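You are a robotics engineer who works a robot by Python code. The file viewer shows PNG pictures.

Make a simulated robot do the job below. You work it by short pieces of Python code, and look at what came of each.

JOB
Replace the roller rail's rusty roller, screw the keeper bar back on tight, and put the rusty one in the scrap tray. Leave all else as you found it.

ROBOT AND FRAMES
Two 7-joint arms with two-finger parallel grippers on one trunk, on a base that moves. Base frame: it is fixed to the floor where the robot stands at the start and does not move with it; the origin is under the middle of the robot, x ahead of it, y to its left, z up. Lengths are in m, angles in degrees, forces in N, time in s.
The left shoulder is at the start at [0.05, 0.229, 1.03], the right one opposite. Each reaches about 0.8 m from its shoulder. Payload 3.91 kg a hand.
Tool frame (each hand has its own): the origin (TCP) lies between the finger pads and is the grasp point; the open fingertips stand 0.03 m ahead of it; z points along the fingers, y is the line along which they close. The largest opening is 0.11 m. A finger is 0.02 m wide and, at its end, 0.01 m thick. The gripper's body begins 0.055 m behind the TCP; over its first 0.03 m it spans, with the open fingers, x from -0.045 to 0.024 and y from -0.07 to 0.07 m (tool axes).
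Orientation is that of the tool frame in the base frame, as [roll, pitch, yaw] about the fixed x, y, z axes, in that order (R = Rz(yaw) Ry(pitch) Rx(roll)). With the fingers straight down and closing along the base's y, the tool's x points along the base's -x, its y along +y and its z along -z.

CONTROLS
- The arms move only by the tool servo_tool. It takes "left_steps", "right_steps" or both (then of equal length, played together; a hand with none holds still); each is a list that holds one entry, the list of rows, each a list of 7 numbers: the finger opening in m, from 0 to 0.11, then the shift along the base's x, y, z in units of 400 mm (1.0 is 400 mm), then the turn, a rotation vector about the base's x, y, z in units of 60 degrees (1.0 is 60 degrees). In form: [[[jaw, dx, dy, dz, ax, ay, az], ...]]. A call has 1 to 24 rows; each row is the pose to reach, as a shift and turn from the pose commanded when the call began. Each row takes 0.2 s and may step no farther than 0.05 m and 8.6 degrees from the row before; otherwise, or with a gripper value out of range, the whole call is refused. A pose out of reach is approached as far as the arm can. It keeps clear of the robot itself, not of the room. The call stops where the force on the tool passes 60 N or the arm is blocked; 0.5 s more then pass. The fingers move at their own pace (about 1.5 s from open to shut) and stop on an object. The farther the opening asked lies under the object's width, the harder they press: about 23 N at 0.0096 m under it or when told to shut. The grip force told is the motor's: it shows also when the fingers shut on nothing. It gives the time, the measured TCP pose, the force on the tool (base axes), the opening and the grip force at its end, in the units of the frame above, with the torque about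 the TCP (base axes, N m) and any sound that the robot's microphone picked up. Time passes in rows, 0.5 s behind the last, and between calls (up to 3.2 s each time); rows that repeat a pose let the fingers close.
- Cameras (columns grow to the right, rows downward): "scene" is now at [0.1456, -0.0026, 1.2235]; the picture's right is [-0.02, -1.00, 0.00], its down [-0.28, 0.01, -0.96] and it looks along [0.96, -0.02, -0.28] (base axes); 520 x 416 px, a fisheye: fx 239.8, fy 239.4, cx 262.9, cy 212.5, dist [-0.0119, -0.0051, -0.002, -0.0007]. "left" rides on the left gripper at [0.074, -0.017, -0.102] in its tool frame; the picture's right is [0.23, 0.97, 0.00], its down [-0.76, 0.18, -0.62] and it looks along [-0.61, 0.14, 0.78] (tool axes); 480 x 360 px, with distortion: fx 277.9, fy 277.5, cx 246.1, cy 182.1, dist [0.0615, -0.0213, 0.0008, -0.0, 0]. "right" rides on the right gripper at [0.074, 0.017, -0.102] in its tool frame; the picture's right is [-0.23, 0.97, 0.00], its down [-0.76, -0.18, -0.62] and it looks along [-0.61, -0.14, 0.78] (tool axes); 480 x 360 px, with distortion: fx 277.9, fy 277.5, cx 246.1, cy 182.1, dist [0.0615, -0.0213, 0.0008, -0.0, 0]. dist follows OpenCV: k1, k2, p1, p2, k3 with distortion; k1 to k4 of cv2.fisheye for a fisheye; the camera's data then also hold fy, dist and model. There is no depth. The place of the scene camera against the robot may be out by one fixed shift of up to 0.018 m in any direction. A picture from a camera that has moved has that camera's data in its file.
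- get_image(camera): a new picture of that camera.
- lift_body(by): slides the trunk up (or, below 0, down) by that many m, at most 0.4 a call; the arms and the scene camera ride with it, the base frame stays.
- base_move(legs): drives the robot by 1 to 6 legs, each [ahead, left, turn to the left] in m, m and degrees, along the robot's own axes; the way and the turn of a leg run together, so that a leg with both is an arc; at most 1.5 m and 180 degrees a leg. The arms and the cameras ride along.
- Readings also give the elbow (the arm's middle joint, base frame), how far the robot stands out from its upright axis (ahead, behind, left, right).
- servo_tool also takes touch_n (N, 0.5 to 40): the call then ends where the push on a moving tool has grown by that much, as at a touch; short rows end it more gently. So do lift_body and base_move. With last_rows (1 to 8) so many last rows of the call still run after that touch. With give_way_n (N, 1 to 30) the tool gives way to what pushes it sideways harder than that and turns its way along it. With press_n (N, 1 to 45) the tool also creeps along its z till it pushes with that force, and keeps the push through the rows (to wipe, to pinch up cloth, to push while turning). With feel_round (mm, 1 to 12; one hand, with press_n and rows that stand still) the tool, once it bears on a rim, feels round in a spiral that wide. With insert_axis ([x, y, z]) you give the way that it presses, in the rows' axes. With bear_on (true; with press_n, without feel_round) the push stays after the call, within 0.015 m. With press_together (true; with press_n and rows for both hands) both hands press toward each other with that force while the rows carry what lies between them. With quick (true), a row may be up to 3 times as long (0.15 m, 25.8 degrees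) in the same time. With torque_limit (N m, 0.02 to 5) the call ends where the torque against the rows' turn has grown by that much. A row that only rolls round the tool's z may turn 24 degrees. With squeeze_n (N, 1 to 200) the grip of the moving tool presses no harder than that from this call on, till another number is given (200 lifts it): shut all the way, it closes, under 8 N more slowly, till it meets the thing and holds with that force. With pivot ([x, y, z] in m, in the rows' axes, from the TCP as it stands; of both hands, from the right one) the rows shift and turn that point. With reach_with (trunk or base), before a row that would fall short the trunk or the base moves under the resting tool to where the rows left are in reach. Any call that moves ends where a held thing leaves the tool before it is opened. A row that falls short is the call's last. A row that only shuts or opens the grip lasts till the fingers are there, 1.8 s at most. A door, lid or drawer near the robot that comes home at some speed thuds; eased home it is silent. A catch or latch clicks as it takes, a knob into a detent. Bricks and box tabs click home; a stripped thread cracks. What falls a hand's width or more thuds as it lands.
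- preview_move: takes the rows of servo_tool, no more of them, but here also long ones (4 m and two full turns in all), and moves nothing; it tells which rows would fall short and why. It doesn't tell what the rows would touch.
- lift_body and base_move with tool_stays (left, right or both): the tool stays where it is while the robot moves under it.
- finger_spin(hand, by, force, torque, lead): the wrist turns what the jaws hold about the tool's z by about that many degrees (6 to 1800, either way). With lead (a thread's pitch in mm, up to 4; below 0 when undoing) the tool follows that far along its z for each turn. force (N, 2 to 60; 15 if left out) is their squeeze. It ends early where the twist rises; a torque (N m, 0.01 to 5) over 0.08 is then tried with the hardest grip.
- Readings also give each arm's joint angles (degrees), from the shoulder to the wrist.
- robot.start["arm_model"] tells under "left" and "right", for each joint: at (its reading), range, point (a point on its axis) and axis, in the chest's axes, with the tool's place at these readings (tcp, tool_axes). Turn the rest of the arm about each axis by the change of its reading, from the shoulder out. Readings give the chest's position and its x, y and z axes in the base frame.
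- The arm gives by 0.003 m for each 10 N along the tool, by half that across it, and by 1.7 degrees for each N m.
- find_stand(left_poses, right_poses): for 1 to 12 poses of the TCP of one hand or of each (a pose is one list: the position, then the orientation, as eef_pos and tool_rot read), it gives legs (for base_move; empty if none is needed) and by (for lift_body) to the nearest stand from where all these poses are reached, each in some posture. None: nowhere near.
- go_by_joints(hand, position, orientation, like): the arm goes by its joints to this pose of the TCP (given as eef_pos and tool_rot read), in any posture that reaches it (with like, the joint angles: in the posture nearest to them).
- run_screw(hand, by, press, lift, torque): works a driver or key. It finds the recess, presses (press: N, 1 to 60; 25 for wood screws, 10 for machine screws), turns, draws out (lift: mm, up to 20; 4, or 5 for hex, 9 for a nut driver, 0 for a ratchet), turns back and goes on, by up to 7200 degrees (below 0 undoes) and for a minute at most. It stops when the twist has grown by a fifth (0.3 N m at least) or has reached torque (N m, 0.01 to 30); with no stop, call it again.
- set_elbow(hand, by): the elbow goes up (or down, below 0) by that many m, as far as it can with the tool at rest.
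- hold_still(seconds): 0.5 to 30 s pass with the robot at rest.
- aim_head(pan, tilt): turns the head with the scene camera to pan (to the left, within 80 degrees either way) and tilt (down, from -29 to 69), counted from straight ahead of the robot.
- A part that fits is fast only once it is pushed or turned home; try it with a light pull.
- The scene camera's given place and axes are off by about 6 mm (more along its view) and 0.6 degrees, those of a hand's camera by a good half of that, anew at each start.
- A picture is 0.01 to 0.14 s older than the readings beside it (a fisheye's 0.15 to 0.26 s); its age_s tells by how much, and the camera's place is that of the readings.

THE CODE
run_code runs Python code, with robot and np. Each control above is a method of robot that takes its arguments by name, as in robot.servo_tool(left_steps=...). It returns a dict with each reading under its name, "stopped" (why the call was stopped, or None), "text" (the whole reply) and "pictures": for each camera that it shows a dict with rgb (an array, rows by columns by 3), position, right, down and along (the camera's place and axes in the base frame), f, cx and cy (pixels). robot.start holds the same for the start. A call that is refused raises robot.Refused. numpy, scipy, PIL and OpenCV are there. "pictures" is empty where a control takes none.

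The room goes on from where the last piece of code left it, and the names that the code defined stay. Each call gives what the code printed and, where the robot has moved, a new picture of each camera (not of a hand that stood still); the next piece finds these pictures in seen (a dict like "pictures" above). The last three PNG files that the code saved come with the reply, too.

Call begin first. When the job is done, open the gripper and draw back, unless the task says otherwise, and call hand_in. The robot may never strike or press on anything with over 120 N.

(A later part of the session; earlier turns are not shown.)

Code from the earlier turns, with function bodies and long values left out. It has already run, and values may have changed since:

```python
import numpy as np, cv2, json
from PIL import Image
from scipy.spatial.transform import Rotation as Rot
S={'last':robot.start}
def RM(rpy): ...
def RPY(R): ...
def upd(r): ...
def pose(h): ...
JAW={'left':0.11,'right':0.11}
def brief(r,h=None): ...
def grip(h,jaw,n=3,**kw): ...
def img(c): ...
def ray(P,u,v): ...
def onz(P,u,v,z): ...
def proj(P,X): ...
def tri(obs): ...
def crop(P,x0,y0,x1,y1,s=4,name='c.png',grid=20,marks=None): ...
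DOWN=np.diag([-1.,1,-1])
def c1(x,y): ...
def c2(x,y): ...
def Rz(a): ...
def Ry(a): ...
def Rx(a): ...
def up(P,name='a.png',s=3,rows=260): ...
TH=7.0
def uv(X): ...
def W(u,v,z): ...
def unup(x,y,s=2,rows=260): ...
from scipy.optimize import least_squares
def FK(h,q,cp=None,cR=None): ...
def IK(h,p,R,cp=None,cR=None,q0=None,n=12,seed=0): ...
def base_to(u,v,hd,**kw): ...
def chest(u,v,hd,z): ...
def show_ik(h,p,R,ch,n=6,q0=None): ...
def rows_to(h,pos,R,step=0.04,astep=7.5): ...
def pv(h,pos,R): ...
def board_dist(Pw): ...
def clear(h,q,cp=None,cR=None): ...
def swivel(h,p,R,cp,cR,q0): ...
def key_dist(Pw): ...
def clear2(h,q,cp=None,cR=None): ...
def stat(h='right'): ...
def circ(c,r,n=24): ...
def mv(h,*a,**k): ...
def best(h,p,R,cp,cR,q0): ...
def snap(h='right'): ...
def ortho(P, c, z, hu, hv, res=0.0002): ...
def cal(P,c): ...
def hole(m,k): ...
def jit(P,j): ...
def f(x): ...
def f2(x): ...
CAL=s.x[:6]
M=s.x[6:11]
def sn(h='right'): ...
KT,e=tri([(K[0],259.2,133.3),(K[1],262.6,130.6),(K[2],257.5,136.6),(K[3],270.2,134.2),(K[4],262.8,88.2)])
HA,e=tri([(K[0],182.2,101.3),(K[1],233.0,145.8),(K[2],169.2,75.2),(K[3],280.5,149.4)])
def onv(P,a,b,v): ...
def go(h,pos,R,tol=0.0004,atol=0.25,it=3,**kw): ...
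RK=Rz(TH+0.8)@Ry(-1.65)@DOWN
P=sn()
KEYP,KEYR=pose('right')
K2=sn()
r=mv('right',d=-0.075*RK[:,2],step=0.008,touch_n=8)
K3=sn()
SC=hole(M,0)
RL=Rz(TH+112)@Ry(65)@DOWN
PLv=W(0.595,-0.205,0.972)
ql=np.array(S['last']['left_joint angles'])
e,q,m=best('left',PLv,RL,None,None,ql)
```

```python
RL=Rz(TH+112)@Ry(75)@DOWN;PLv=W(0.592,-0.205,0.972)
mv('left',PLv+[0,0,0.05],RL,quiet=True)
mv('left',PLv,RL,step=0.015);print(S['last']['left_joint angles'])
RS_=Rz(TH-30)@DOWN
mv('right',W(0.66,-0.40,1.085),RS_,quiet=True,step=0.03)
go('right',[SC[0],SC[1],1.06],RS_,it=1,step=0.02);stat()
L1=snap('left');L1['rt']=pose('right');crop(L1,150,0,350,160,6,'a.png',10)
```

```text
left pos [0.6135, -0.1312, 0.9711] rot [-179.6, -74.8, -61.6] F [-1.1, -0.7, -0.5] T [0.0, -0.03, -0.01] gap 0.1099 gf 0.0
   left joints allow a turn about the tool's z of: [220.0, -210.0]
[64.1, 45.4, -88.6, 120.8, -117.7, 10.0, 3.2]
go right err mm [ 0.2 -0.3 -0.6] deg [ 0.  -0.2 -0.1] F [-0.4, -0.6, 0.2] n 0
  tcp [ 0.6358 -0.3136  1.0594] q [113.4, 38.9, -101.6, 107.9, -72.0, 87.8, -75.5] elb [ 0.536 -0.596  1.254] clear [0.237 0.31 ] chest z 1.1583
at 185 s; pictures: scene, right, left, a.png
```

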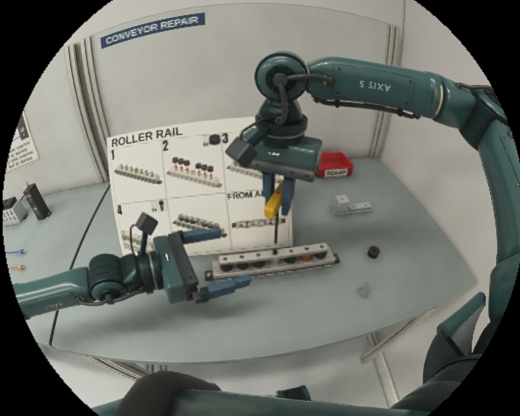

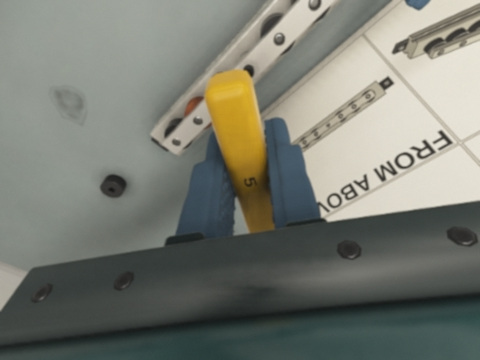

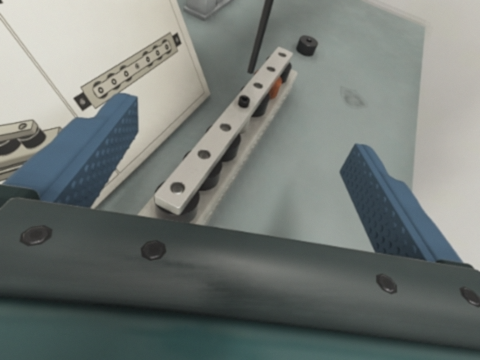

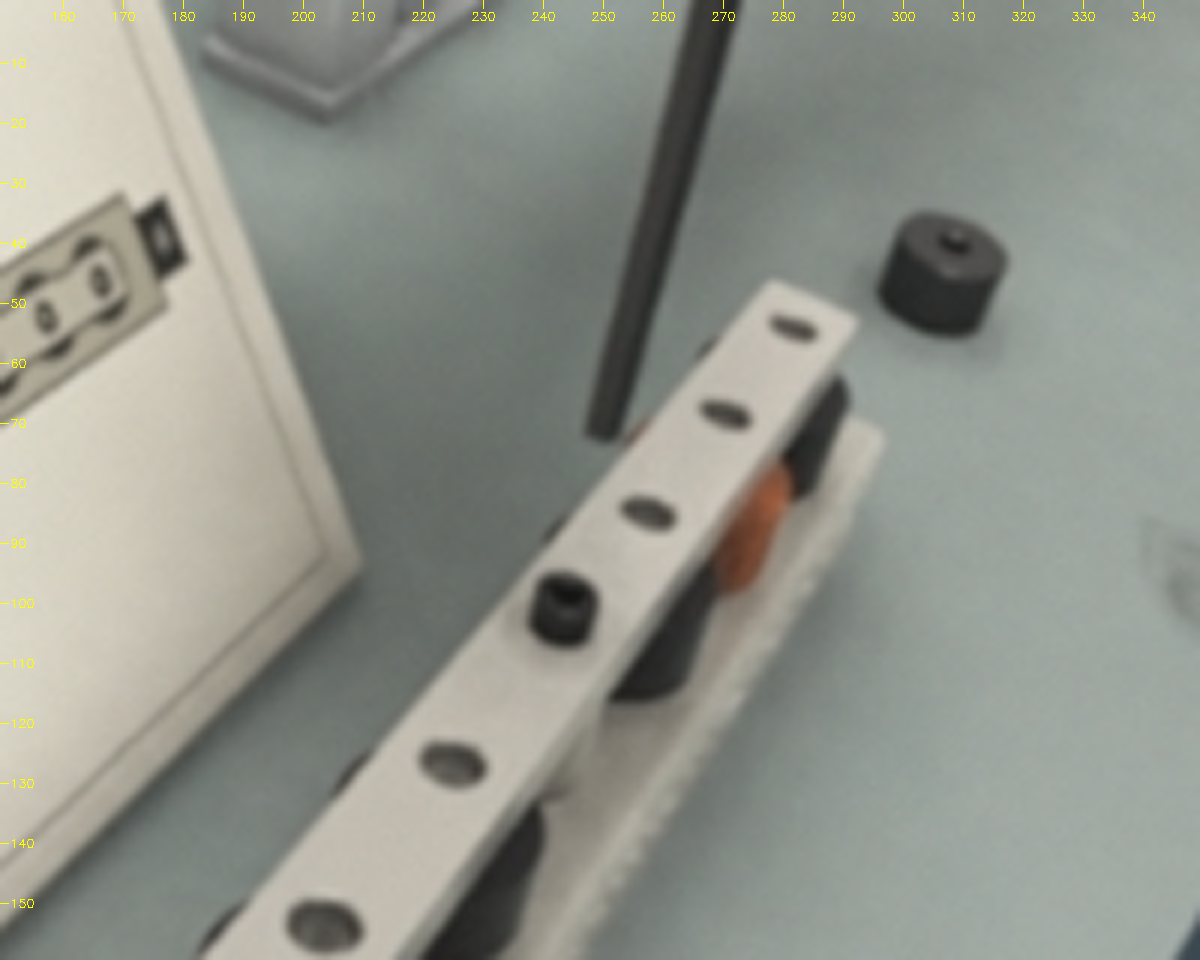

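```python
lp={1:(177.3,188.2),2:(203.5,154),3:(225,126.8),4:(257.5,85),5:(270.3,68.5),6:(281.7,54.2)}
def fl(c): 
    P=cal(L1,c);return np.r_[np.ravel([(proj(P,hole(M,k))[0]-q)/0.3 for k,q in lp.items()]),c[:3]/0.003,c[3:]/0.006]
s=least_squares(fl,np.zeros(6),x_scale=0.001);CALL=s.x;print(CALL*1000,s.fun[:12]*.3)
def sn(h='right'):
    P=snap(h);P['rt']=pose('right');return cal(P,CAL if h=='right' else CALL)
def shaft(P,rows):
    g=P['rgb'].astype(float).mean(2);out=[]
    for y in rows:
        p,R=P['rt'];zs=np.linspace(0.02,0.125,200);q=proj(P,p+zs[:,None]*R[:,2]);x0=np.interp(y,q[:,1],q[:,0]);xs=np.arange(int(x0)-8,int(x0)+9)
        l=g[y,xs];bg=np.linspace(l[:2].mean(),l[-2:].mean(),len(xs));w=np.clip((bg-l)/(bg-l.min()),0,0.7);w[w<0.1]=0
        out.append(((w*xs).sum()/w.sum(),y))
    return out
LS=[cal(L1,CALL)]
for yaw in [-120,50]:
    go('right',[SC[0],SC[1],1.06],Rz(TH+yaw)@DOWN,it=0,astep=8.4);LS.append(sn('left'))
Image.fromarray(np.hstack([cv2.resize(P['rgb'][0:120,220:290],None,fx=6,fy=6,interpolation=cv2.INTER_CUBIC) for P in LS])).save('a.png')
for P in LS: print(np.round(shaft(P,[5,20,35,50,64]),2).tolist())
```

```text
[-2.0355 -0.1661  4.1476 -2.1108  0.8866  3.3939] [-0.1172 -0.3663  0.1107  0.2717 -0.0469  0.2078  0.0865  0.0535  0.112
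 -0.0115 -0.148  -0.1272]
go right err mm [ 0.8 -0.8  0.4] deg [0.2 0.  0.4] F [0.6, -0.4, 0.1] n 0
go right err mm [-0.4  0.4  0.9] deg [ 0.1 -0.1  0.1] F [0.1, 0.1, 0.5] n 0
[[267.61, 5.0], [263.69, 20.0], [259.84, 35.0], [255.69, 50.0], [251.99, 64.0]]
[[266.25, 5.0], [262.41, 20.0], [258.52, 35.0], [254.6, 50.0], [251.12, 64.0]]
[[270.5, 5.0], [266.48, 20.0], [262.4, 35.0], [258.52, 50.0], [254.69, 64.0]]
at 193 s; pictures: scene, right, a.png
```

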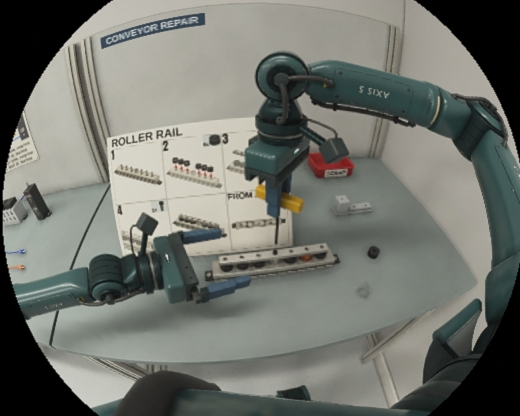

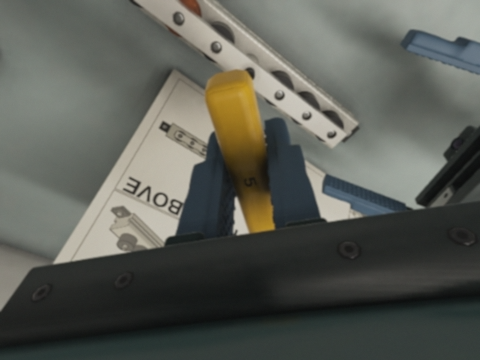

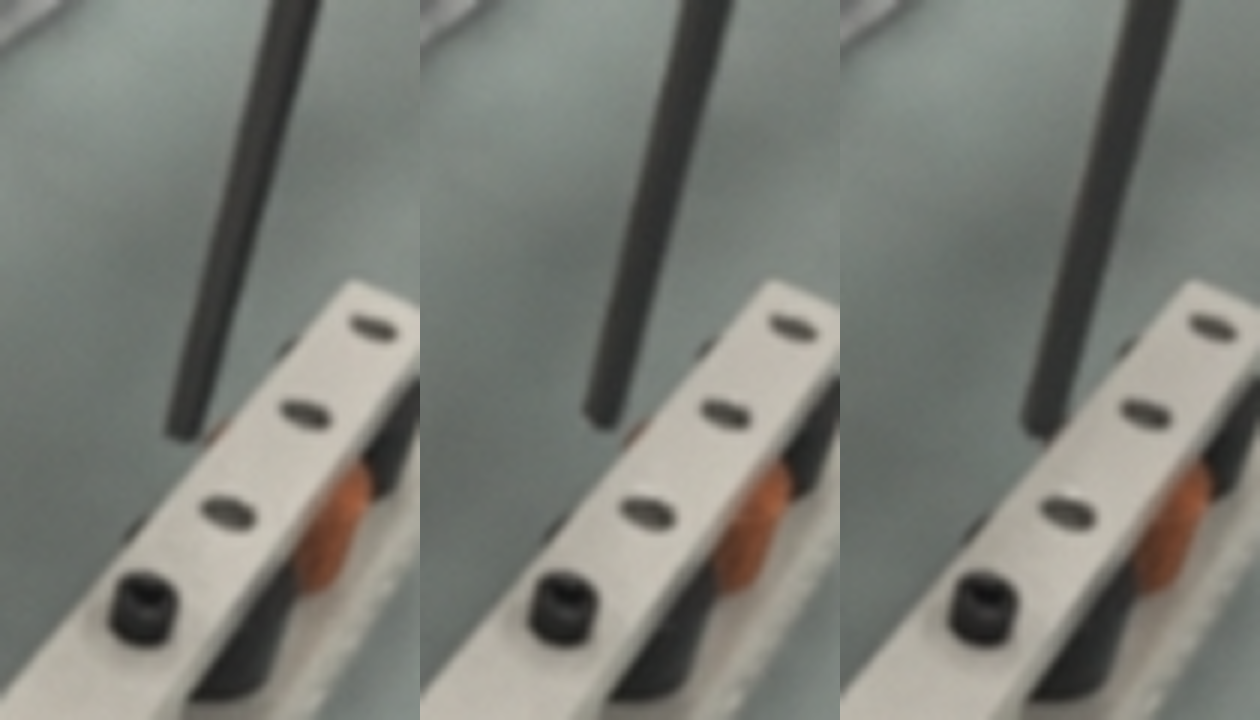

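```python
def fitkey(LS,tips):
    SH=[shaft(P,[5,20,35,50,60]) for P in LS]
    def fk(x):
        r=[]
        for P,sh,t in zip(LS,SH,tips):
            p,R=P['rt'];zs=np.linspace(0.02,0.125,50)
            L=np.c_[x[0]+x[3]*(zs-x[2]),x[1]+x[4]*(zs-x[2]),zs]
            q=proj(P,p+L@R.T);r+=[np.interp(y,q[:,1],q[:,0])-a-x[5] for a,y in sh]
            r.append((proj(P,p+R@x[:3])[0][1]-t)*0.5)
        return np.r_[r,x[5]*0.1]
    s=least_squares(fk,[0,0,0.11,0,0,0],x_scale=0.001);print('tip',s.x[:3]*1000,'lean deg',np.degrees(s.x[3:5]),'px bias',s.x[5],'rms',np.sqrt(np.mean(s.fun**2)));return s.x
kx=fitkey(LS,[71.3,69.5,71.0])
P=LS[0];zs=np.linspace(0.915,0.93,16);print(np.c_[zs,proj(P,[[SC[0],SC[1],z] for z in zs])][::3])
```

```text
tip [  0.3836   0.8899 110.8893] lean deg [-0.1797  0.2899] px bias -0.3423162899688113 rms 0.08798642287392294
[[  0.915  241.9407 107.0078]
 [  0.918  242.6694 104.1918]
 [  0.921  243.4135 101.3155]
 [  0.924  244.1735  98.3766]
 [  0.927  244.95    95.3732]
 [  0.93   245.7434  92.3029]]
at 193 s; pictures: none, as the robot has not moved
```

```python
TIP=kx[:3].copy()
RS_=Rz(TH-35)@DOWN
go('right',np.array([SC[0],SC[1],0.940])-RS_@TIP,RS_,it=0,astep=8.4)
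go('right',np.array([SC[0],SC[1],0.929])-RS_@TIP,RS_,it=1,tol=0.001,step=0.006)
P=sn('left');p,R=P['rt'];crop(P,210,50,290,130,8,'a.png',10,marks=proj(P,[p+R@TIP,[SC[0],SC[1],0.924]]))
r=upd(robot.run_screw(hand='right',by=-720,press=10,lift=5));print(r['text'])
P=sn('left');crop(P,210,50,290,130,8,'b.png',10)
```

```text
go right err mm [ 1.2 -0.2 -0.6] deg [-0.4  0.2  0. ] F [0.2, 0.3, -1.5] n 0
go right err mm [-0.1  1.6  0.3] deg [-0.3  0.1  0.1] F [0.1, 0.7, 0.2] n 0
clock: 259.6
left_eef_pos: [0.6138, -0.1315, 0.9712]
left_tool_rot: [-179.7, -74.7, -61.4]
left_force: [-0.1, 0.4, 0.7]
left_mean force: [-0.05, -0.05, 0.04]
left_torque: [0.02, 0.0, -0.02]
left_finger_gap: 0.1099
left_grasp_force: 0.1
left_joint angles: [64.1, 45.3, -88.5, 120.7, -117.7, 10.1, 3.3]
left_elbow: [0.3672, 0.2831, 1.0581]
right_eef_pos: [0.6694, -0.2355, 1.0354]
right_tool_rot: [179.9, 0.5, 70.1]
right_force: [-0.1, 0.2, 0.1]
right_mean force: [-0.01, -0.18, 3.64]
right_torque: [0.02, 0.0, 0.03]
right_finger_gap: 0.0174
right_grasp_force: 23.5
right_joint angles: [105.5, 39.9, -96.2, 109.0, -77.5, 90.3, 13.0]
right_elbow: [0.6132, -0.5308, 1.2229]
trunk travel left (down, up): [-0.378, 0.125]
robot x, y, heading: [0.2253, -0.2037, 14.4]
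stands out: [0.502, 0.295, 0.495, 0.474]
chest position: [0.2269, -0.2036, 1.1576]
chest axes: [[0.9675, 0.2527, 0.0], [-0.2527, 0.9675, 0.0], [0.0, 0.0, 1.0]]
head pan, tilt: [-14.9, 41.9]
turned: -81.0
stopped: the bit has found no recess
at 260 s; pictures: scene, right, a.png, b.png
```

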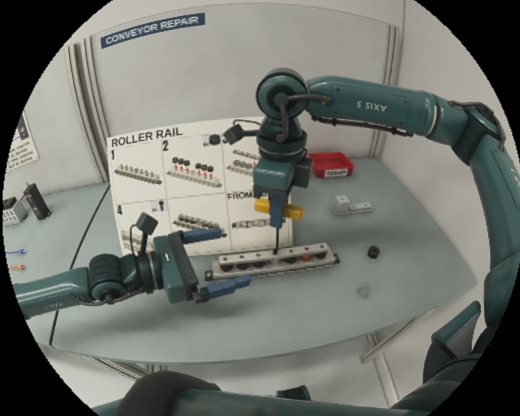

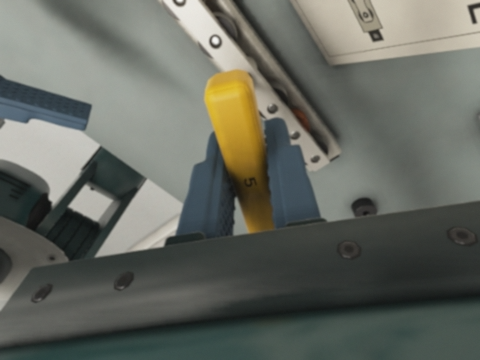

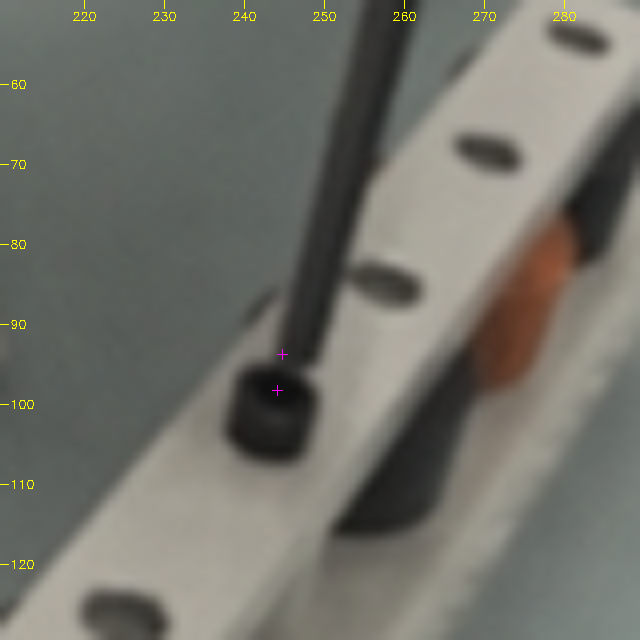

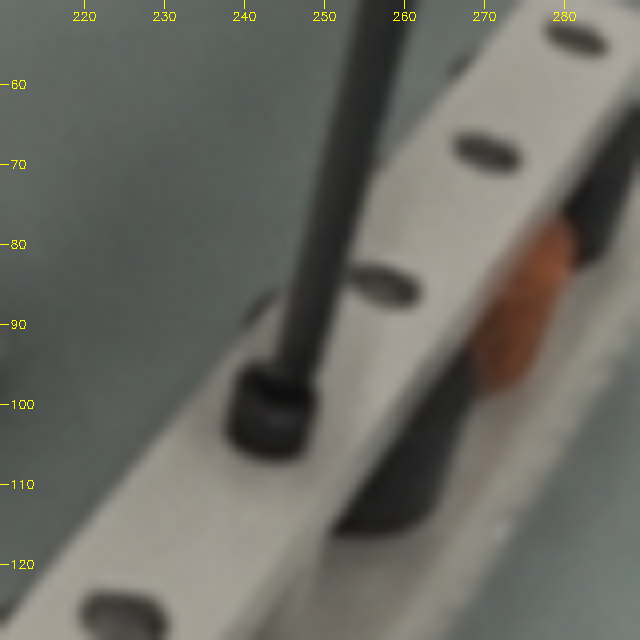

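```python
mv('right',d=[0,0,0.008],quiet=True)
mv('right',R=Rz(TH-35)@DOWN,quiet=True)
def lat(P,rows=(55,65,75,82)):
    # sideways offset (mm, + = picture right) of the shaft from the screw's axis, at the tip and its slope
    zs=np.linspace(0.92,1.02,50);q=proj(P,[[SC[0],SC[1],z] for z in zs])[::-1]
    sh=shaft(P,rows);dist=np.linalg.norm(SC-P['position']);p,R=P['rt']
    side=np.cross(SC-P['position'],[0,0,1]);side/=np.linalg.norm(side)
    out=[]
    for a,y in sh:
        o,d=ray(P,a,y);n=np.cross(side,[0,0,1]);X=o+d*((SC-o)@n)/(d@n);out.append(((X-SC)@side*1000,X[2]))
    return np.array(out),((p+R@TIP)-SC)@side*1000,side
for du in [0,0.001,0.001,0.001,-0.001,-0.001,-0.001,-0.001,0.003,-0.003]:
    if du: mv('right',d=W(du,0,0),quiet=True)
    P=sn('left');o,pred,side=lat(P,(10,30,50));print(du,'cam',o[:,0].round(2),'reading',round(pred,2),uv(P['rt'][0]))
print(uv(side))
```

```text
0 cam [1.48 1.45 1.29] reading 1.26 [ 0.6346 -0.3164  1.0423]
0.001 cam [1.46 1.43 1.28] reading 1.26 [ 0.6346 -0.3164  1.0423]
0.001 cam [-0.36 -0.42 -0.55] reading -0.43 [ 0.6364 -0.3165  1.0434]
0.001 cam [-1.3  -1.4  -1.46] reading -2.7 [ 0.638  -0.314   1.0443]
-0.001 cam [-0.45 -0.42 -0.62] reading -2.09 [ 0.6377 -0.3153  1.0443]
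-0.001 cam [-0.45 -0.41 -0.64] reading -2.09 [ 0.6377 -0.3153  1.0443]
-0.001 cam [0.49 0.4  0.33] reading -1.51 [ 0.6374 -0.3162  1.0445]
-0.001 cam [1.33 1.35 1.2 ] reading 0.06 [ 0.635  -0.3136  1.0445]
0.003 cam [-0.49 -0.42 -0.68] reading -2.09 [ 0.6379 -0.316   1.0441]
-0.003 cam [1.5  1.42 1.27] reading 0.51 [ 0.6348 -0.3145  1.0437]
[-0.9596 -0.2813  0.    ]
at 272 s; pictures: scene, right
```

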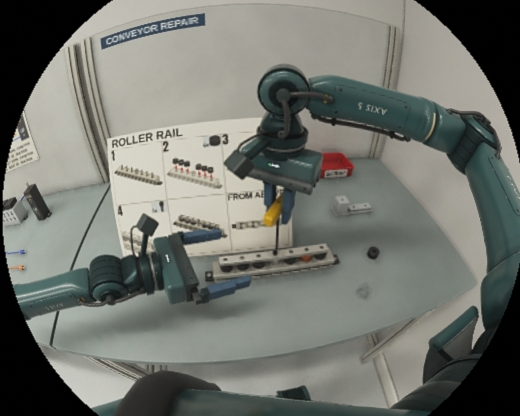

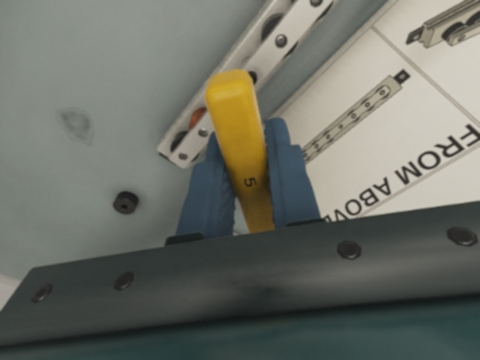

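```python
from scipy.ndimage import map_coordinates
from scipy.optimize import minimize
def edge_circle(P,c,r,sign=1,search=0.003,dr=0.0012,minfrac=0.8,thr=12):
    # fits a horizontal circle (dark inside for sign=1); returns centre, rms, fraction
    g=P['rgb'].astype(float);gray=g.mean(2);a=np.linspace(0,2*np.pi,36,endpoint=False);e=np.c_[np.cos(a),np.sin(a),0*a]
    def samp(X):
        q=proj(P,X.reshape(-1,3));return map_coordinates(gray,[q[:,1],q[:,0]],order=1,mode='constant',cval=0).reshape(X.shape[:-1])
    st=np.arange(-search,search+1e-9,0.0005);D=np.array([[x,y,0] for x in st for y in st])
    cs=c+D
    sc=np.clip(sign*(samp(cs[:,None]+e*(r+dr))-samp(cs[:,None]+e*(r-dr))),-30,40).mean(1)
    c=cs[sc.argmax()].copy()
    for it in range(2):
        ts=np.linspace(-1.6*dr,1.6*dr,25);L=samp(c+e[:,None]*(r+ts)[None,:,None]);G=sign*np.gradient(L,axis=1)
        w=np.clip(G-0.4*G.max(1,keepdims=True),0,None);ok=(w.sum(1)>0)&(sign*(L[:,-3]-L[:,6])>thr)
        if ok.mean()<0.4: return None
        t=(w*ts).sum(1)/np.maximum(w.sum(1),1e-9)
        A=np.c_[e[:,:2],np.ones(36)][ok]
        s=least_squares(lambda x:(A@x-t[ok])*1000,np.zeros(3),loss='soft_l1',f_scale=0.2);c[:2]+=s.x[:2]
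    return c,r+s.x[2],np.sqrt(np.mean(s.fun**2)),ok.mean()
def fix(P,verbose=False):
    ob=[]
    for k in range(1,7):
        X=hole(M,k);q=proj(P,X)[0]
        if not(8<q[0]<472 and 8<q[1]<215): continue
        r=edge_circle(P,X,0.0044)
        if r is None: continue
        qq=proj(P,circ(r[0],0.0065,12)).round().astype(int);qq=np.clip(qq,0,[479,359]);col=P['rgb'][qq[:,1],qq[:,0]].astype(float)
        good=(np.abs(col[:,0]-col[:,2]-12)<22).all() and col.mean(1).min()>70 and r[3]>0.8 and r[2]<0.45 and abs(r[1]-0.0044)<0.0006
        if verbose: print(k,(uv(r[0]-X)*1000).round(2),round(r[1]*1000,2),round(r[2],2),round(r[3],2),good)
        if good: ob.append((X,proj(P,r[0])[0]))
    def fj(j): 
        Q=jit(P,j);return np.r_[np.ravel([(proj(Q,X)[0]-q)/0.25 for X,q in ob]),j[:3]/0.001,j[3:]/0.002]
    j=least_squares(fj,np.zeros(6),x_scale=0.001).x
    Q=jit(P,j);Q['tcp']=P['tcp']+j[:3];Q['R']=Rot.from_rotvec(j[3:]).as_matrix()@P['R'];Q['n']=len(ob);return Q
DATA=[]
for yaw in [-35,-100,-70,10,45]:
    mv('right',R=Rz(TH+yaw)@DOWN,quiet=True,astep=8.4)
    PR=sn('right');PLf=cal(img('left'),CALL)
    Q=fix(PR,yaw==-35);PLf['rt']=(Q['tcp'],Q['R'])
    for n in('position','right','down','along'):PLf[n]=LS[0][n]
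    o,pred,side=lat(PLf,(10,30,50,70));DATA.append((Q,PLf,o));print(yaw,Q['n'],'fix mm',(uv(Q['tcp']-PR['tcp'])*1000).round(2),'cam',o[:,0].round(2),'pred',round(pred,2))
```

```text
3 [ 0.19 -1.07  0.  ] 4.55 0.07 1.0 True
5 [ 0.38 -1.9   0.  ] 4.0 0.39 0.89 True
6 [ 0.56 -2.05  0.  ] 4.13 0.31 1.0 True
-35 3 fix mm [ 0.02  0.87 -1.36] cam [2.34 2.38 2.13 1.69] pred 1.15
-100 1 fix mm [-0.88 -0.32  0.15] cam [1.36 1.48 1.57 1.69] pred 1.89
-70 1 fix mm [-0.05  0.13 -0.02] cam [1.47 1.39 1.37 1.45] pred 0.99
10 1 fix mm [0.53 0.3  0.22] cam [2.45 2.31 2.06 1.53] pred 1.58
45 4 fix mm [ 0.75  0.17 -0.55] cam [1.15 1.07 0.82 1.02] pred 0.82
at 282 s; pictures: scene, right
```

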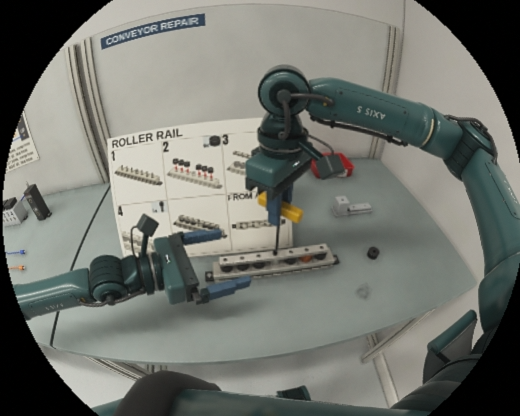

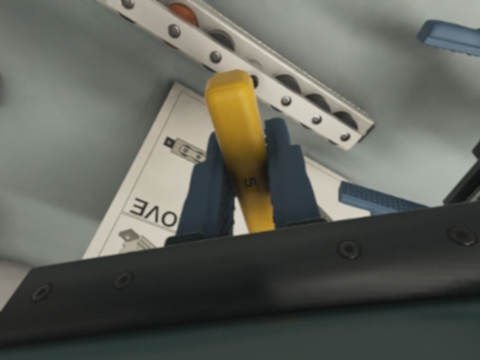

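```python
def avg(c,n=4):
    Ps=[img(c) for i in range(n)];P=dict(Ps[0]);P['rgb']=np.mean([p['rgb'] for p in Ps],0).round().astype(np.uint8);return P
def vstrip(P,c,z0,z1,hw=0.012,res=0.0002):
    n=np.array(c)-P['position'];n[2]=0;n/=np.linalg.norm(n);side=np.cross(n,[0,0,1])
    ss=np.arange(-hw,hw+1e-9,res);zs=np.arange(z1,z0,-res);Z,Sx=np.meshgrid(zs,ss,indexing='ij')
    X=np.c_[c[0]+Sx.ravel()*side[0],c[1]+Sx.ravel()*side[1],Z.ravel()]
    q=proj(P,X).reshape(*Z.shape,2).astype(np.float32)
    return cv2.remap(P['rgb'],q[...,0],q[...,1],cv2.INTER_CUBIC),ss,zs,side
def cen(st,za,zb,hw=0.008,c0=0):
    im,ss,zs,side=st;l=im[(zs>za)&(zs<zb)].astype(float).mean((0,2));k=np.abs(ss-c0)<hw;l=l[k];s=ss[k]
    i=np.argmin(cv2.GaussianBlur(l[None],(0,0),8)[0]);lo=l.min()
    tl=(l[:5].mean()+lo)/2;tr=(l[-5:].mean()+lo)/2
    a=i
    while a>0 and l[a]<tl:a-=1
    b=i
    while b<len(l)-1 and l[b]<tr:b+=1
    xa=np.interp(tl,[l[a+1],l[a]],[s[a+1],s[a]]);xb=np.interp(tr,[l[b-1],l[b]],[s[b-1],s[b]])
    return (xa+xb)/2*1000,(xb-xa)*1000
def two(name='a.png',c=None,z0=0.905,z1=0.99):
    c=SC if c is None else c
    upd(robot.hold_still(seconds=0.5))
    A=cal(avg('left',2),CALL);B=avg('scene',5);sa=vstrip(A,c,z0,z1);sb=vstrip(B,c,z0,z1,hw=0.02)
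    im=np.hstack([sa[0],sb[0]]);im=cv2.resize(im,None,fx=2,fy=2)
    for z in np.arange(np.ceil(z0*100)/100,z1,0.01): y=int((z1-z)/0.0001);cv2.putText(im,'%.2f'%z,(0,y+4),0,.4,(255,255,0),1)
    for x in(121,242+201): cv2.line(im,(x,0),(x,15),(255,0,255),1);cv2.line(im,(x,im.shape[0]-15),(x,im.shape[0]),(255,0,255),1)
    Image.fromarray(im).save(name);return sa,sb
mv('right',R=Rz(TH-35)@DOWN,quiet=True,astep=8.4)
mv('right',d=[0,0,0.004],quiet=True)
sa,sb=two();print(uv(sa[3]),uv(sb[3]),uv(pose('right')[0]))
```

```text
[-0.9596 -0.2813  0.    ] [-0.2356 -0.9719  0.    ] [ 0.6363 -0.315   1.0476]
at 286 s; pictures: scene, right, a.png
```

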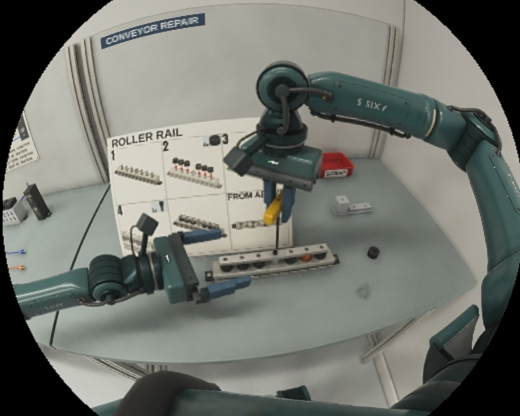

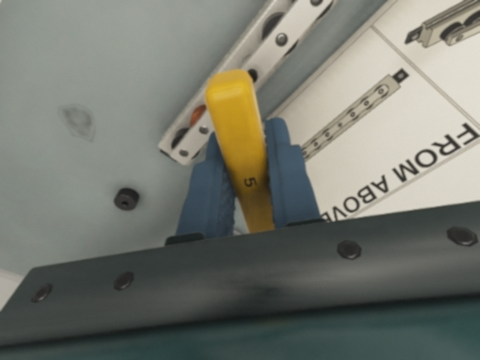

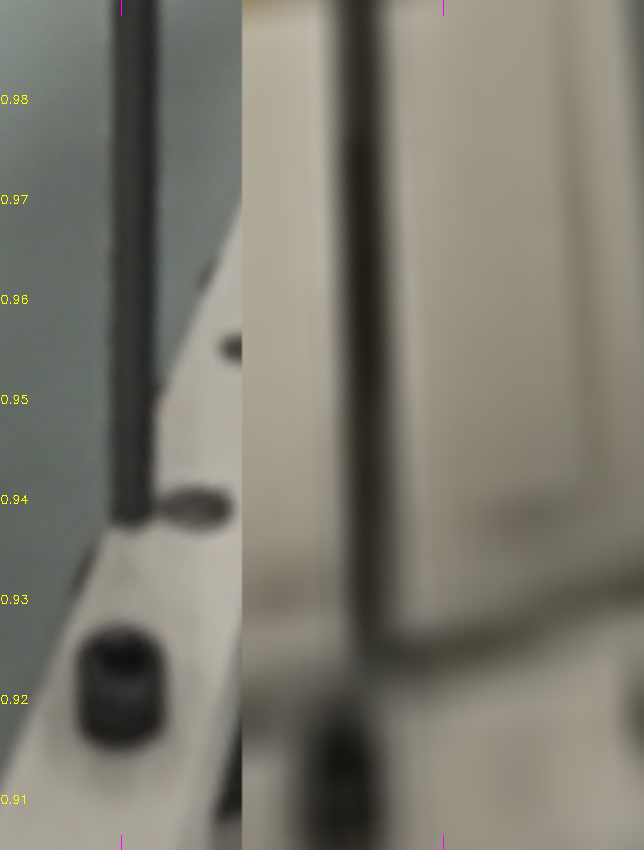

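```python
SHIFT=sb[3]*0.010+np.array([0,0,0.010])
def two(name='a.png',c=None,z0=0.905,z1=0.99):
    c=SC if c is None else c
    upd(robot.hold_still(seconds=0.5))
    A=cal(avg('left',2),CALL);B=avg('scene',5);B['position']=B['position']+SHIFT
    sa=vstrip(A,c,z0,z1);sb=vstrip(B,c,z0,z1,hw=0.016)
    im=np.hstack([sa[0],sb[0]]);im=cv2.resize(im,None,fx=2,fy=2)
    for z in np.arange(np.ceil(z0*100)/100,z1,0.01): y=int((z1-z)/0.0001);cv2.putText(im,'%.2f'%z,(0,y+4),0,.4,(255,255,0),1)
    for x in(121,242+161): cv2.line(im,(x,0),(x,15),(255,0,255),1);cv2.line(im,(x,im.shape[0]-15),(x,im.shape[0]),(255,0,255),1)
    Image.fromarray(im).save(name);return sa,sb
def keyoff(sa,sb,zh=0.921):
    out=[]
    for st,hw in((sa,0.008),(sb,0.011)):
        h=cen(st,zh-0.002,zh+0.002,hw)[0];zz=np.array([0.953,0.963,0.973,0.983]);cs=[cen(st,z-0.004,z+0.004,hw*0.8)[0] for z in zz]
        pf=np.polyfit(zz,cs,1);t=np.polyval(pf,0.935);out.append(t-h);print('  head %.2f shaft'%h,np.round(cs,2),'slope deg %.1f'%np.degrees(pf[0]/1000))
    d=np.linalg.solve(np.array([sa[3][:2],sb[3][:2]]),out)/1000;d=np.r_[d,0];print('  tip offset uv mm',(uv(d)*1000).round(2));return d
sa,sb=two();d=keyoff(sa,sb)
mv('right',d=-d+[0,0,-0.006],quiet=True)
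sa,sb=two();d=keyoff(sa,sb);print(uv(pose('right')[0]),S['last']['right_tool_rot'])
```

```text
head 0.12 shaft [1.51 1.47 1.53 1.53] slope deg 0.1
  head -0.19 shaft [2.61 2.43 2.18 1.9 ] slope deg -1.4
  tip offset uv mm [-0.45 -3.23  0.  ]
  head 0.15 shaft [0.53 0.39 0.46 0.43] slope deg -0.1
  head -0.07 shaft [-0.14 -0.26 -0.49 -0.72] slope deg -1.1
  tip offset uv mm [-0.32 -0.25  0.  ]
[ 0.6363 -0.3135  1.0432] [-179.6, 0.1, 152.2]
at 287 s; pictures: scene, right, a.png
```

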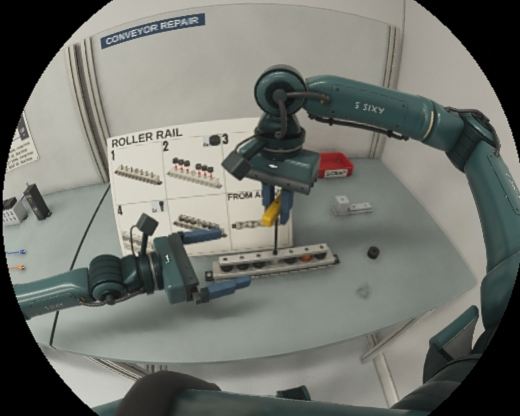

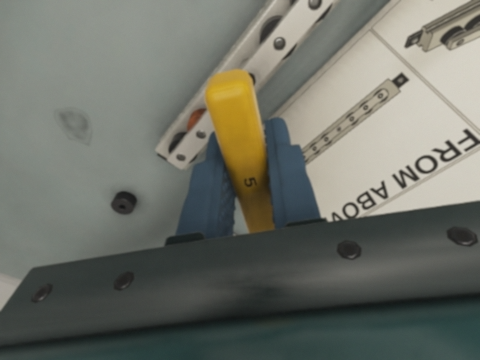

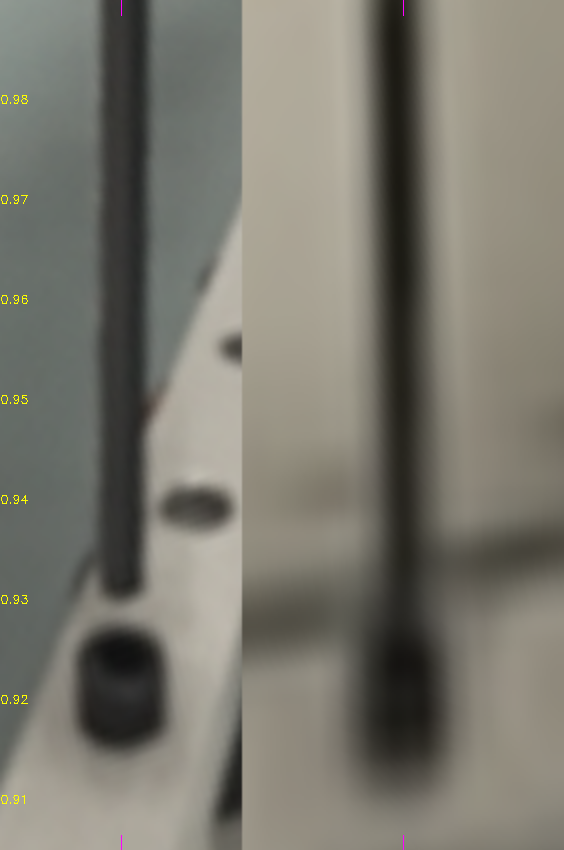

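```python
def tail(r): print([l for l in r['text'].split('\n') if not any(l.startswith(p) for p in ['left_','trunk travel','robot x','stands out','chest','head pan','right_elbow'])])
mv('right',d=[0,0,-0.002],quiet=True)
r=upd(robot.run_screw(hand='right',by=-720,press=10,lift=5));tail(r)
sa,sb=two()
```

```text
['clock: 341.4', 'right_eef_pos: [0.6683, -0.2333, 1.0407]', 'right_tool_rot: [179.9, -0.3, -140.9]', 'right_force: [0.7, -0.6, -0.6]', 'right_torque: [-0.01, 0.03, 0.0]', 'right_finger_gap: 0.0174', 'right_grasp_force: 22.8', 'right_joint angles: [90.0, 39.0, -77.1, 108.8, -85.6, 102.2, -134.1]', 'turned: -494.0']
at 342 s; pictures: scene, right, a.png
```

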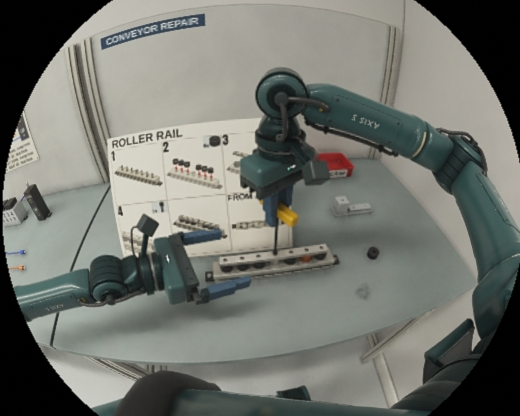

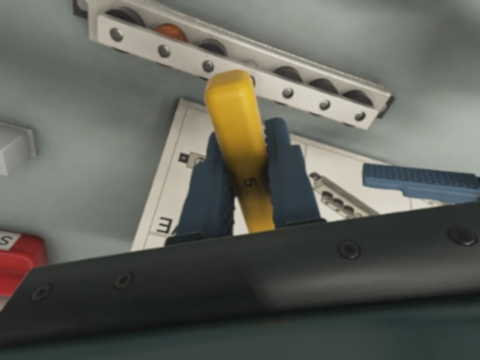

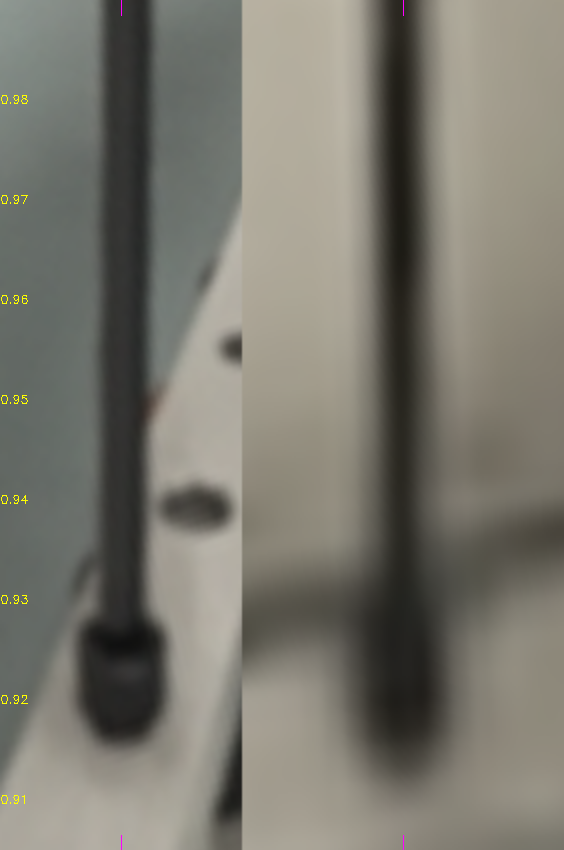

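```python
mv('right',d=[0,0,0.003],quiet=True)
sa,sb=two();d=keyoff(sa,sb,0.922)
if np.linalg.norm(d)>0.0007: mv('right',d=-d,quiet=True)
r=upd(robot.run_screw(hand='right',by=-720,press=10,lift=5));tail(r)
sa,sb=two()
```

```text
head 0.18 shaft [0.58 0.49 0.57 0.58] slope deg 0.0
  head -0.06 shaft [-0.16 -0.2  -0.33 -0.44] slope deg -0.6
  tip offset uv mm [-0.36 -0.03  0.  ]
['clock: 391.5', 'right_eef_pos: [0.6684, -0.2346, 1.0455]', 'right_tool_rot: [179.8, -0.2, -137.9]', 'right_force: [-0.2, -0.6, -0.5]', 'right_torque: [-0.01, -0.01, -0.03]', 'right_finger_gap: 0.0174', 'right_grasp_force: 22.6', 'right_joint angles: [88.5, 39.0, -75.0, 109.2, -86.2, 103.6, -136.9]', 'turned: -281.0']
at 392 s; pictures: scene, right, a.png
```

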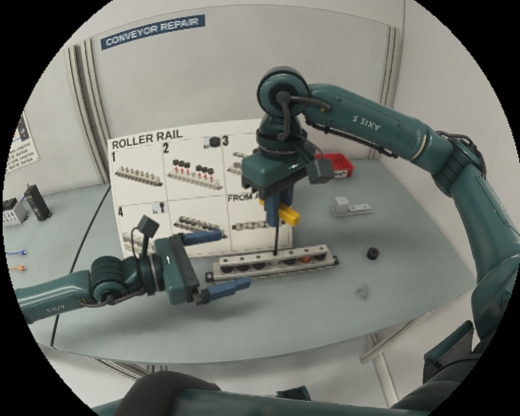

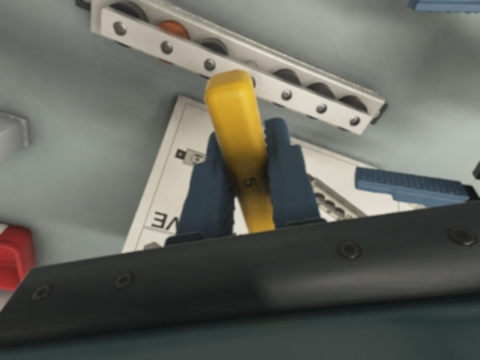

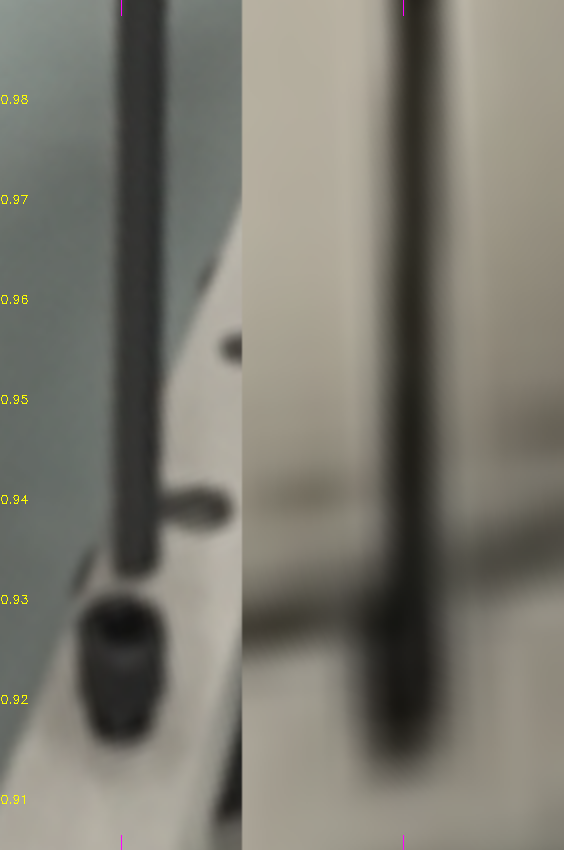

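```python
def blob(P,u,v,r=7,it=3):
    g=P['rgb'].astype(float).mean(2)
    for i in range(it):
        y,x=np.mgrid[int(round(v))-r:int(round(v))+r+1,int(round(u))-r:int(round(u))+r+1];l=g[y,x];m=np.hypot(x-u,y-v)<=r
        bg=np.percentile(l[m],75);w=np.clip((bg-l)/(bg-l[m].min())-0.25,0,0.5)*m;u,v=(w*x).sum()/w.sum(),(w*y).sum()/w.sum()
    return u,v
ZH=0.8726;ZK=0.9054
def standrel(P):
    a=blob(P,*proj(P,HA)[0]);b=blob(P,*proj(P,HB2)[0])
    A=onz(P,*a,ZH);B=onz(P,*b,ZH);kh=B+(B-A)/np.linalg.norm(B-A)*0.0455;kh[2]=ZK
    tip=P['tcp']+P['R']@TIP;t=tip+P['R'][:,2]*(ZK-tip[2])/P['R'][2,2]
    return t-kh,tip[2]-ZK,A,B
HB2=onz(K3,203.9,69.3,ZH)
for P in (K3,):
    x=standrel(P);print(uv(x[0])*1000,x[1],uv(x[2]),uv(x[3]),uv(onz(K3,249.6,70.2,ZK)))
REL0=standrel(K3)[0]
mv('right',d=[0,0,0.04],quiet=True,step=0.015)
mv('right',W(0.76,-0.50,1.075),RK,quiet=True,step=0.03)
mv('right',K3['tcp']+0.02*RK[:,2],RK,quiet=True,step=0.015)
P=sn();x=standrel(P);print('rel',uv(x[0])*1000,x[1],S['last']['right_tool_rot']);crop(P,130,20,330,200,5,'a.png',10)
```

```text
[-0.0735  1.1649  0.    ] 0.03724674941717321 [ 0.8012 -0.6168  0.8726] [ 0.8004 -0.5765  0.8726] [ 0.7996 -0.5313  0.9054]
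rel [-0.7587  3.7101  0.    ] 0.016740091258113265 [-179.7, 1.6, -172.2]
at 397 s; pictures: scene, right, a.png
```

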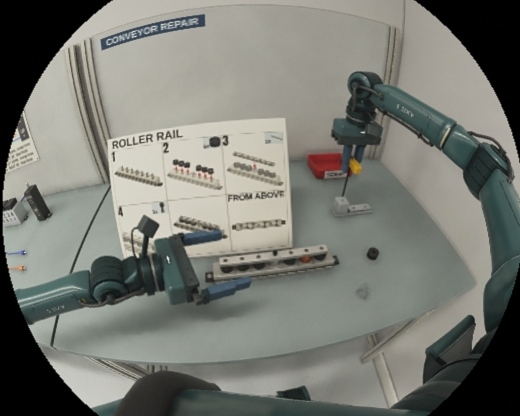

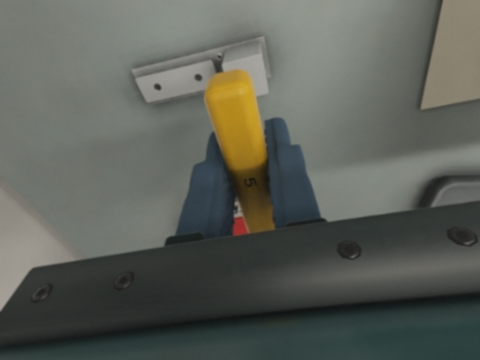

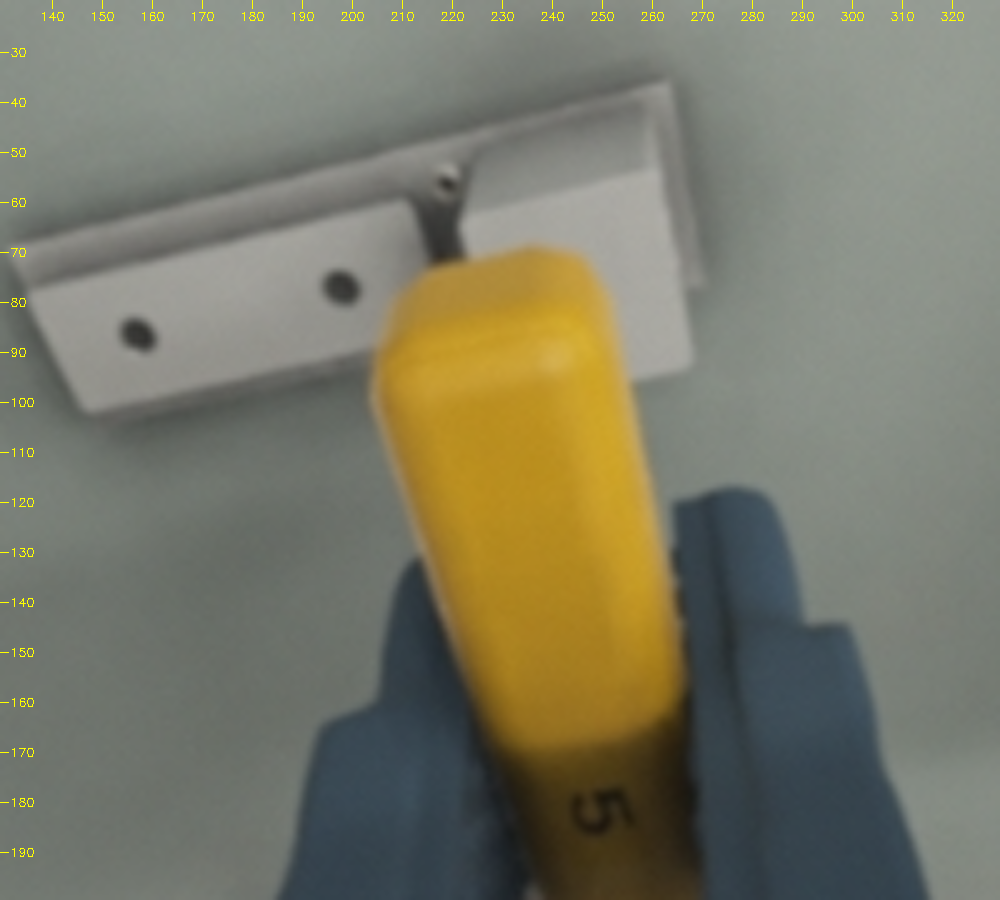

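```python
mv('right',d=REL0-x[0]+0.010*RK[:,2],quiet=True,step=0.006)
P=sn();x=standrel(P);print('rel',uv(x[0]-REL0)*1000,x[1])
if np.linalg.norm(x[0]-REL0)>0.0006:
    mv('right',d=REL0-x[0],quiet=True);P=sn();x=standrel(P);print('rel',uv(x[0]-REL0)*1000,x[1])
r=mv('right',d=0.02*RK[:,2],step=0.002,touch_n=4);print(uv(pose('right')[0]))
```

```text
rel [1.0064 0.7418 0.    ] 0.008040091258113335
rel [-0.3902 -1.0572  0.    ] 0.008740091258113258
right pos [0.8561, -0.4292, 1.0185] rot [-179.7, 1.6, -172.2] F [0.0, 0.9, 1.6] T [-0.02, 0.0, 0.0] gap 0.0174 gf 22.7
STOPPED stopped in row 6 (right hand): the force on the tool changed by as much as was asked; the commanded pose now lies on the row's line, as far along as the tool got
   right joints allow a turn about the tool's z of: [320.0, -10.0] | stopped in row 6 (right hand): the force on the tool changed by as much as was asked; the commanded pose now lies on the row's line, as far along as the tool got
[ 0.7974 -0.5303  1.0185]
at 401 s; pictures: scene, right
```

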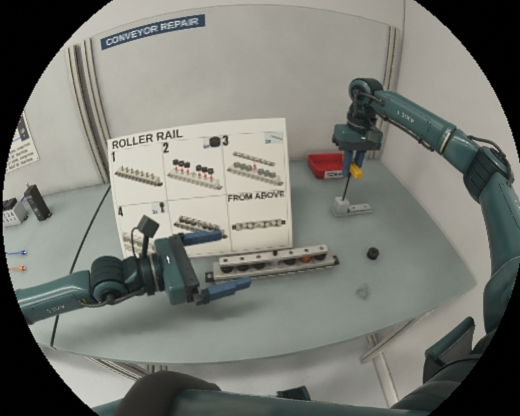

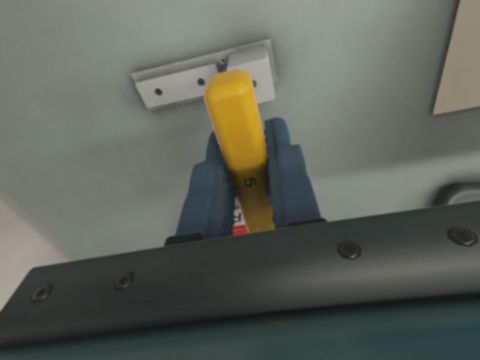

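```python
P=sn();x=standrel(P);print('rel',uv(x[0]-REL0)*1000,x[1])
def still(h,n=3,**kw):
    r=upd(robot.servo_tool(**{h+'_steps':[[[JAW[h],0,0,0,0,0,0]]*n]},**kw));brief(r,h);return r
r=still('right',press_n=4,feel_round=3);print(uv(pose('right')[0]))
P=sn();x=standrel(P);print('rel',uv(x[0]-REL0)*1000,x[1])
```

```text
rel [-0.9248 -0.1801  0.    ] 0.002240091258113308
right pos [0.8563, -0.4278, 0.9784] rot [179.8, 1.0, -172.1] F [0.7, -0.3, 0.8] T [0.0, 0.02, -0.02] gap 0.0174 gf 23.3
STOPPED stopped in row 3 (right hand): it sank and bears again, or is held from two sides; the commanded pose is now the measured one
   right joints allow a turn about the tool's z of: [320.0, -10.0] | the right tool went since the first touch: [0.001, 0.0017, -0.0399] | stopped in row 3 (right hand): it sank and bears again, or is held from two sides; the commanded pose is now the measured one
[ 0.7978 -0.529   0.9784]
rel [-0.9703  1.2914  0.    ] -0.03787531861811022
at 410 s; pictures: scene, right
```

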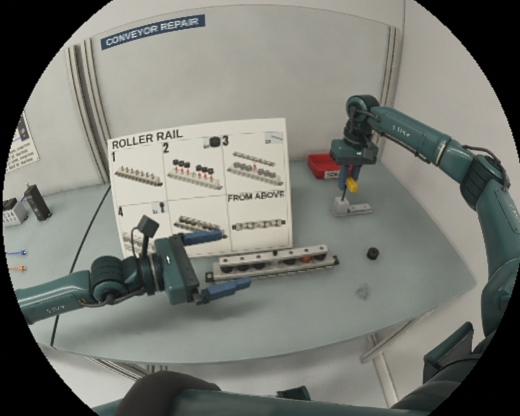

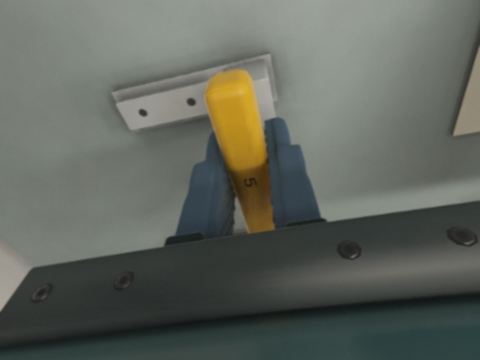

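```python
grip('right',0.045,n=3)
mv('right',d=[0,0,0.065],quiet=True,step=0.02)
KA=sn();crop(KA,130,20,330,220,4,'b.png',10)
RB=Rz(TH+np.degrees(M[3]))@DOWN
mv('right',W(0.66,-0.38,1.04),RB,jaw=0.026,quiet=True,step=0.03)
mv('right',[SC[0],SC[1],0.975],RB,quiet=True,step=0.02);stat()
P=sn();Q=fix(P,True);print('tcp rel screw',uv(Q['tcp']-SC)*1000,S['last']['right_tool_rot'])
crop(P,180,60,320,190,7,'a.png',10,marks=proj(Q,[[SC[0],SC[1],0.927]]))
```

```text
right pos [0.8563, -0.4278, 0.9784] rot [179.8, 1.0, -172.1] F [0.7, -0.2, 0.1] T [-0.01, 0.03, -0.02] gap 0.0452 gf 0.0
   right joints allow a turn about the tool's z of: [320.0, -10.0]
  tcp [ 0.6369 -0.3108  0.9749] q [84.7, 40.2, -84.3, 110.4, -93.1, 93.5, -103.6] elb [ 0.551 -0.6    1.148] clear [0.189 0.228] chest z 1.1669
1 [0.1  1.07 0.  ] 4.34 0.39 1.0 True
2 [0.2  0.86 0.  ] 4.29 0.43 1.0 True
3 [0.18 0.59 0.  ] 4.34 0.54 1.0 False
4 [0.17 0.38 0.  ] 4.29 0.45 1.0 False
5 [0.12 0.19 0.  ] 4.26 0.28 1.0 True
6 [0.05 0.14 0.  ] 4.27 0.13 1.0 True
tcp rel screw [ 1.3885  1.8836 56.4516] [179.8, 0.1, -171.9]
at 417 s; pictures: scene, right, b.png, a.png
```

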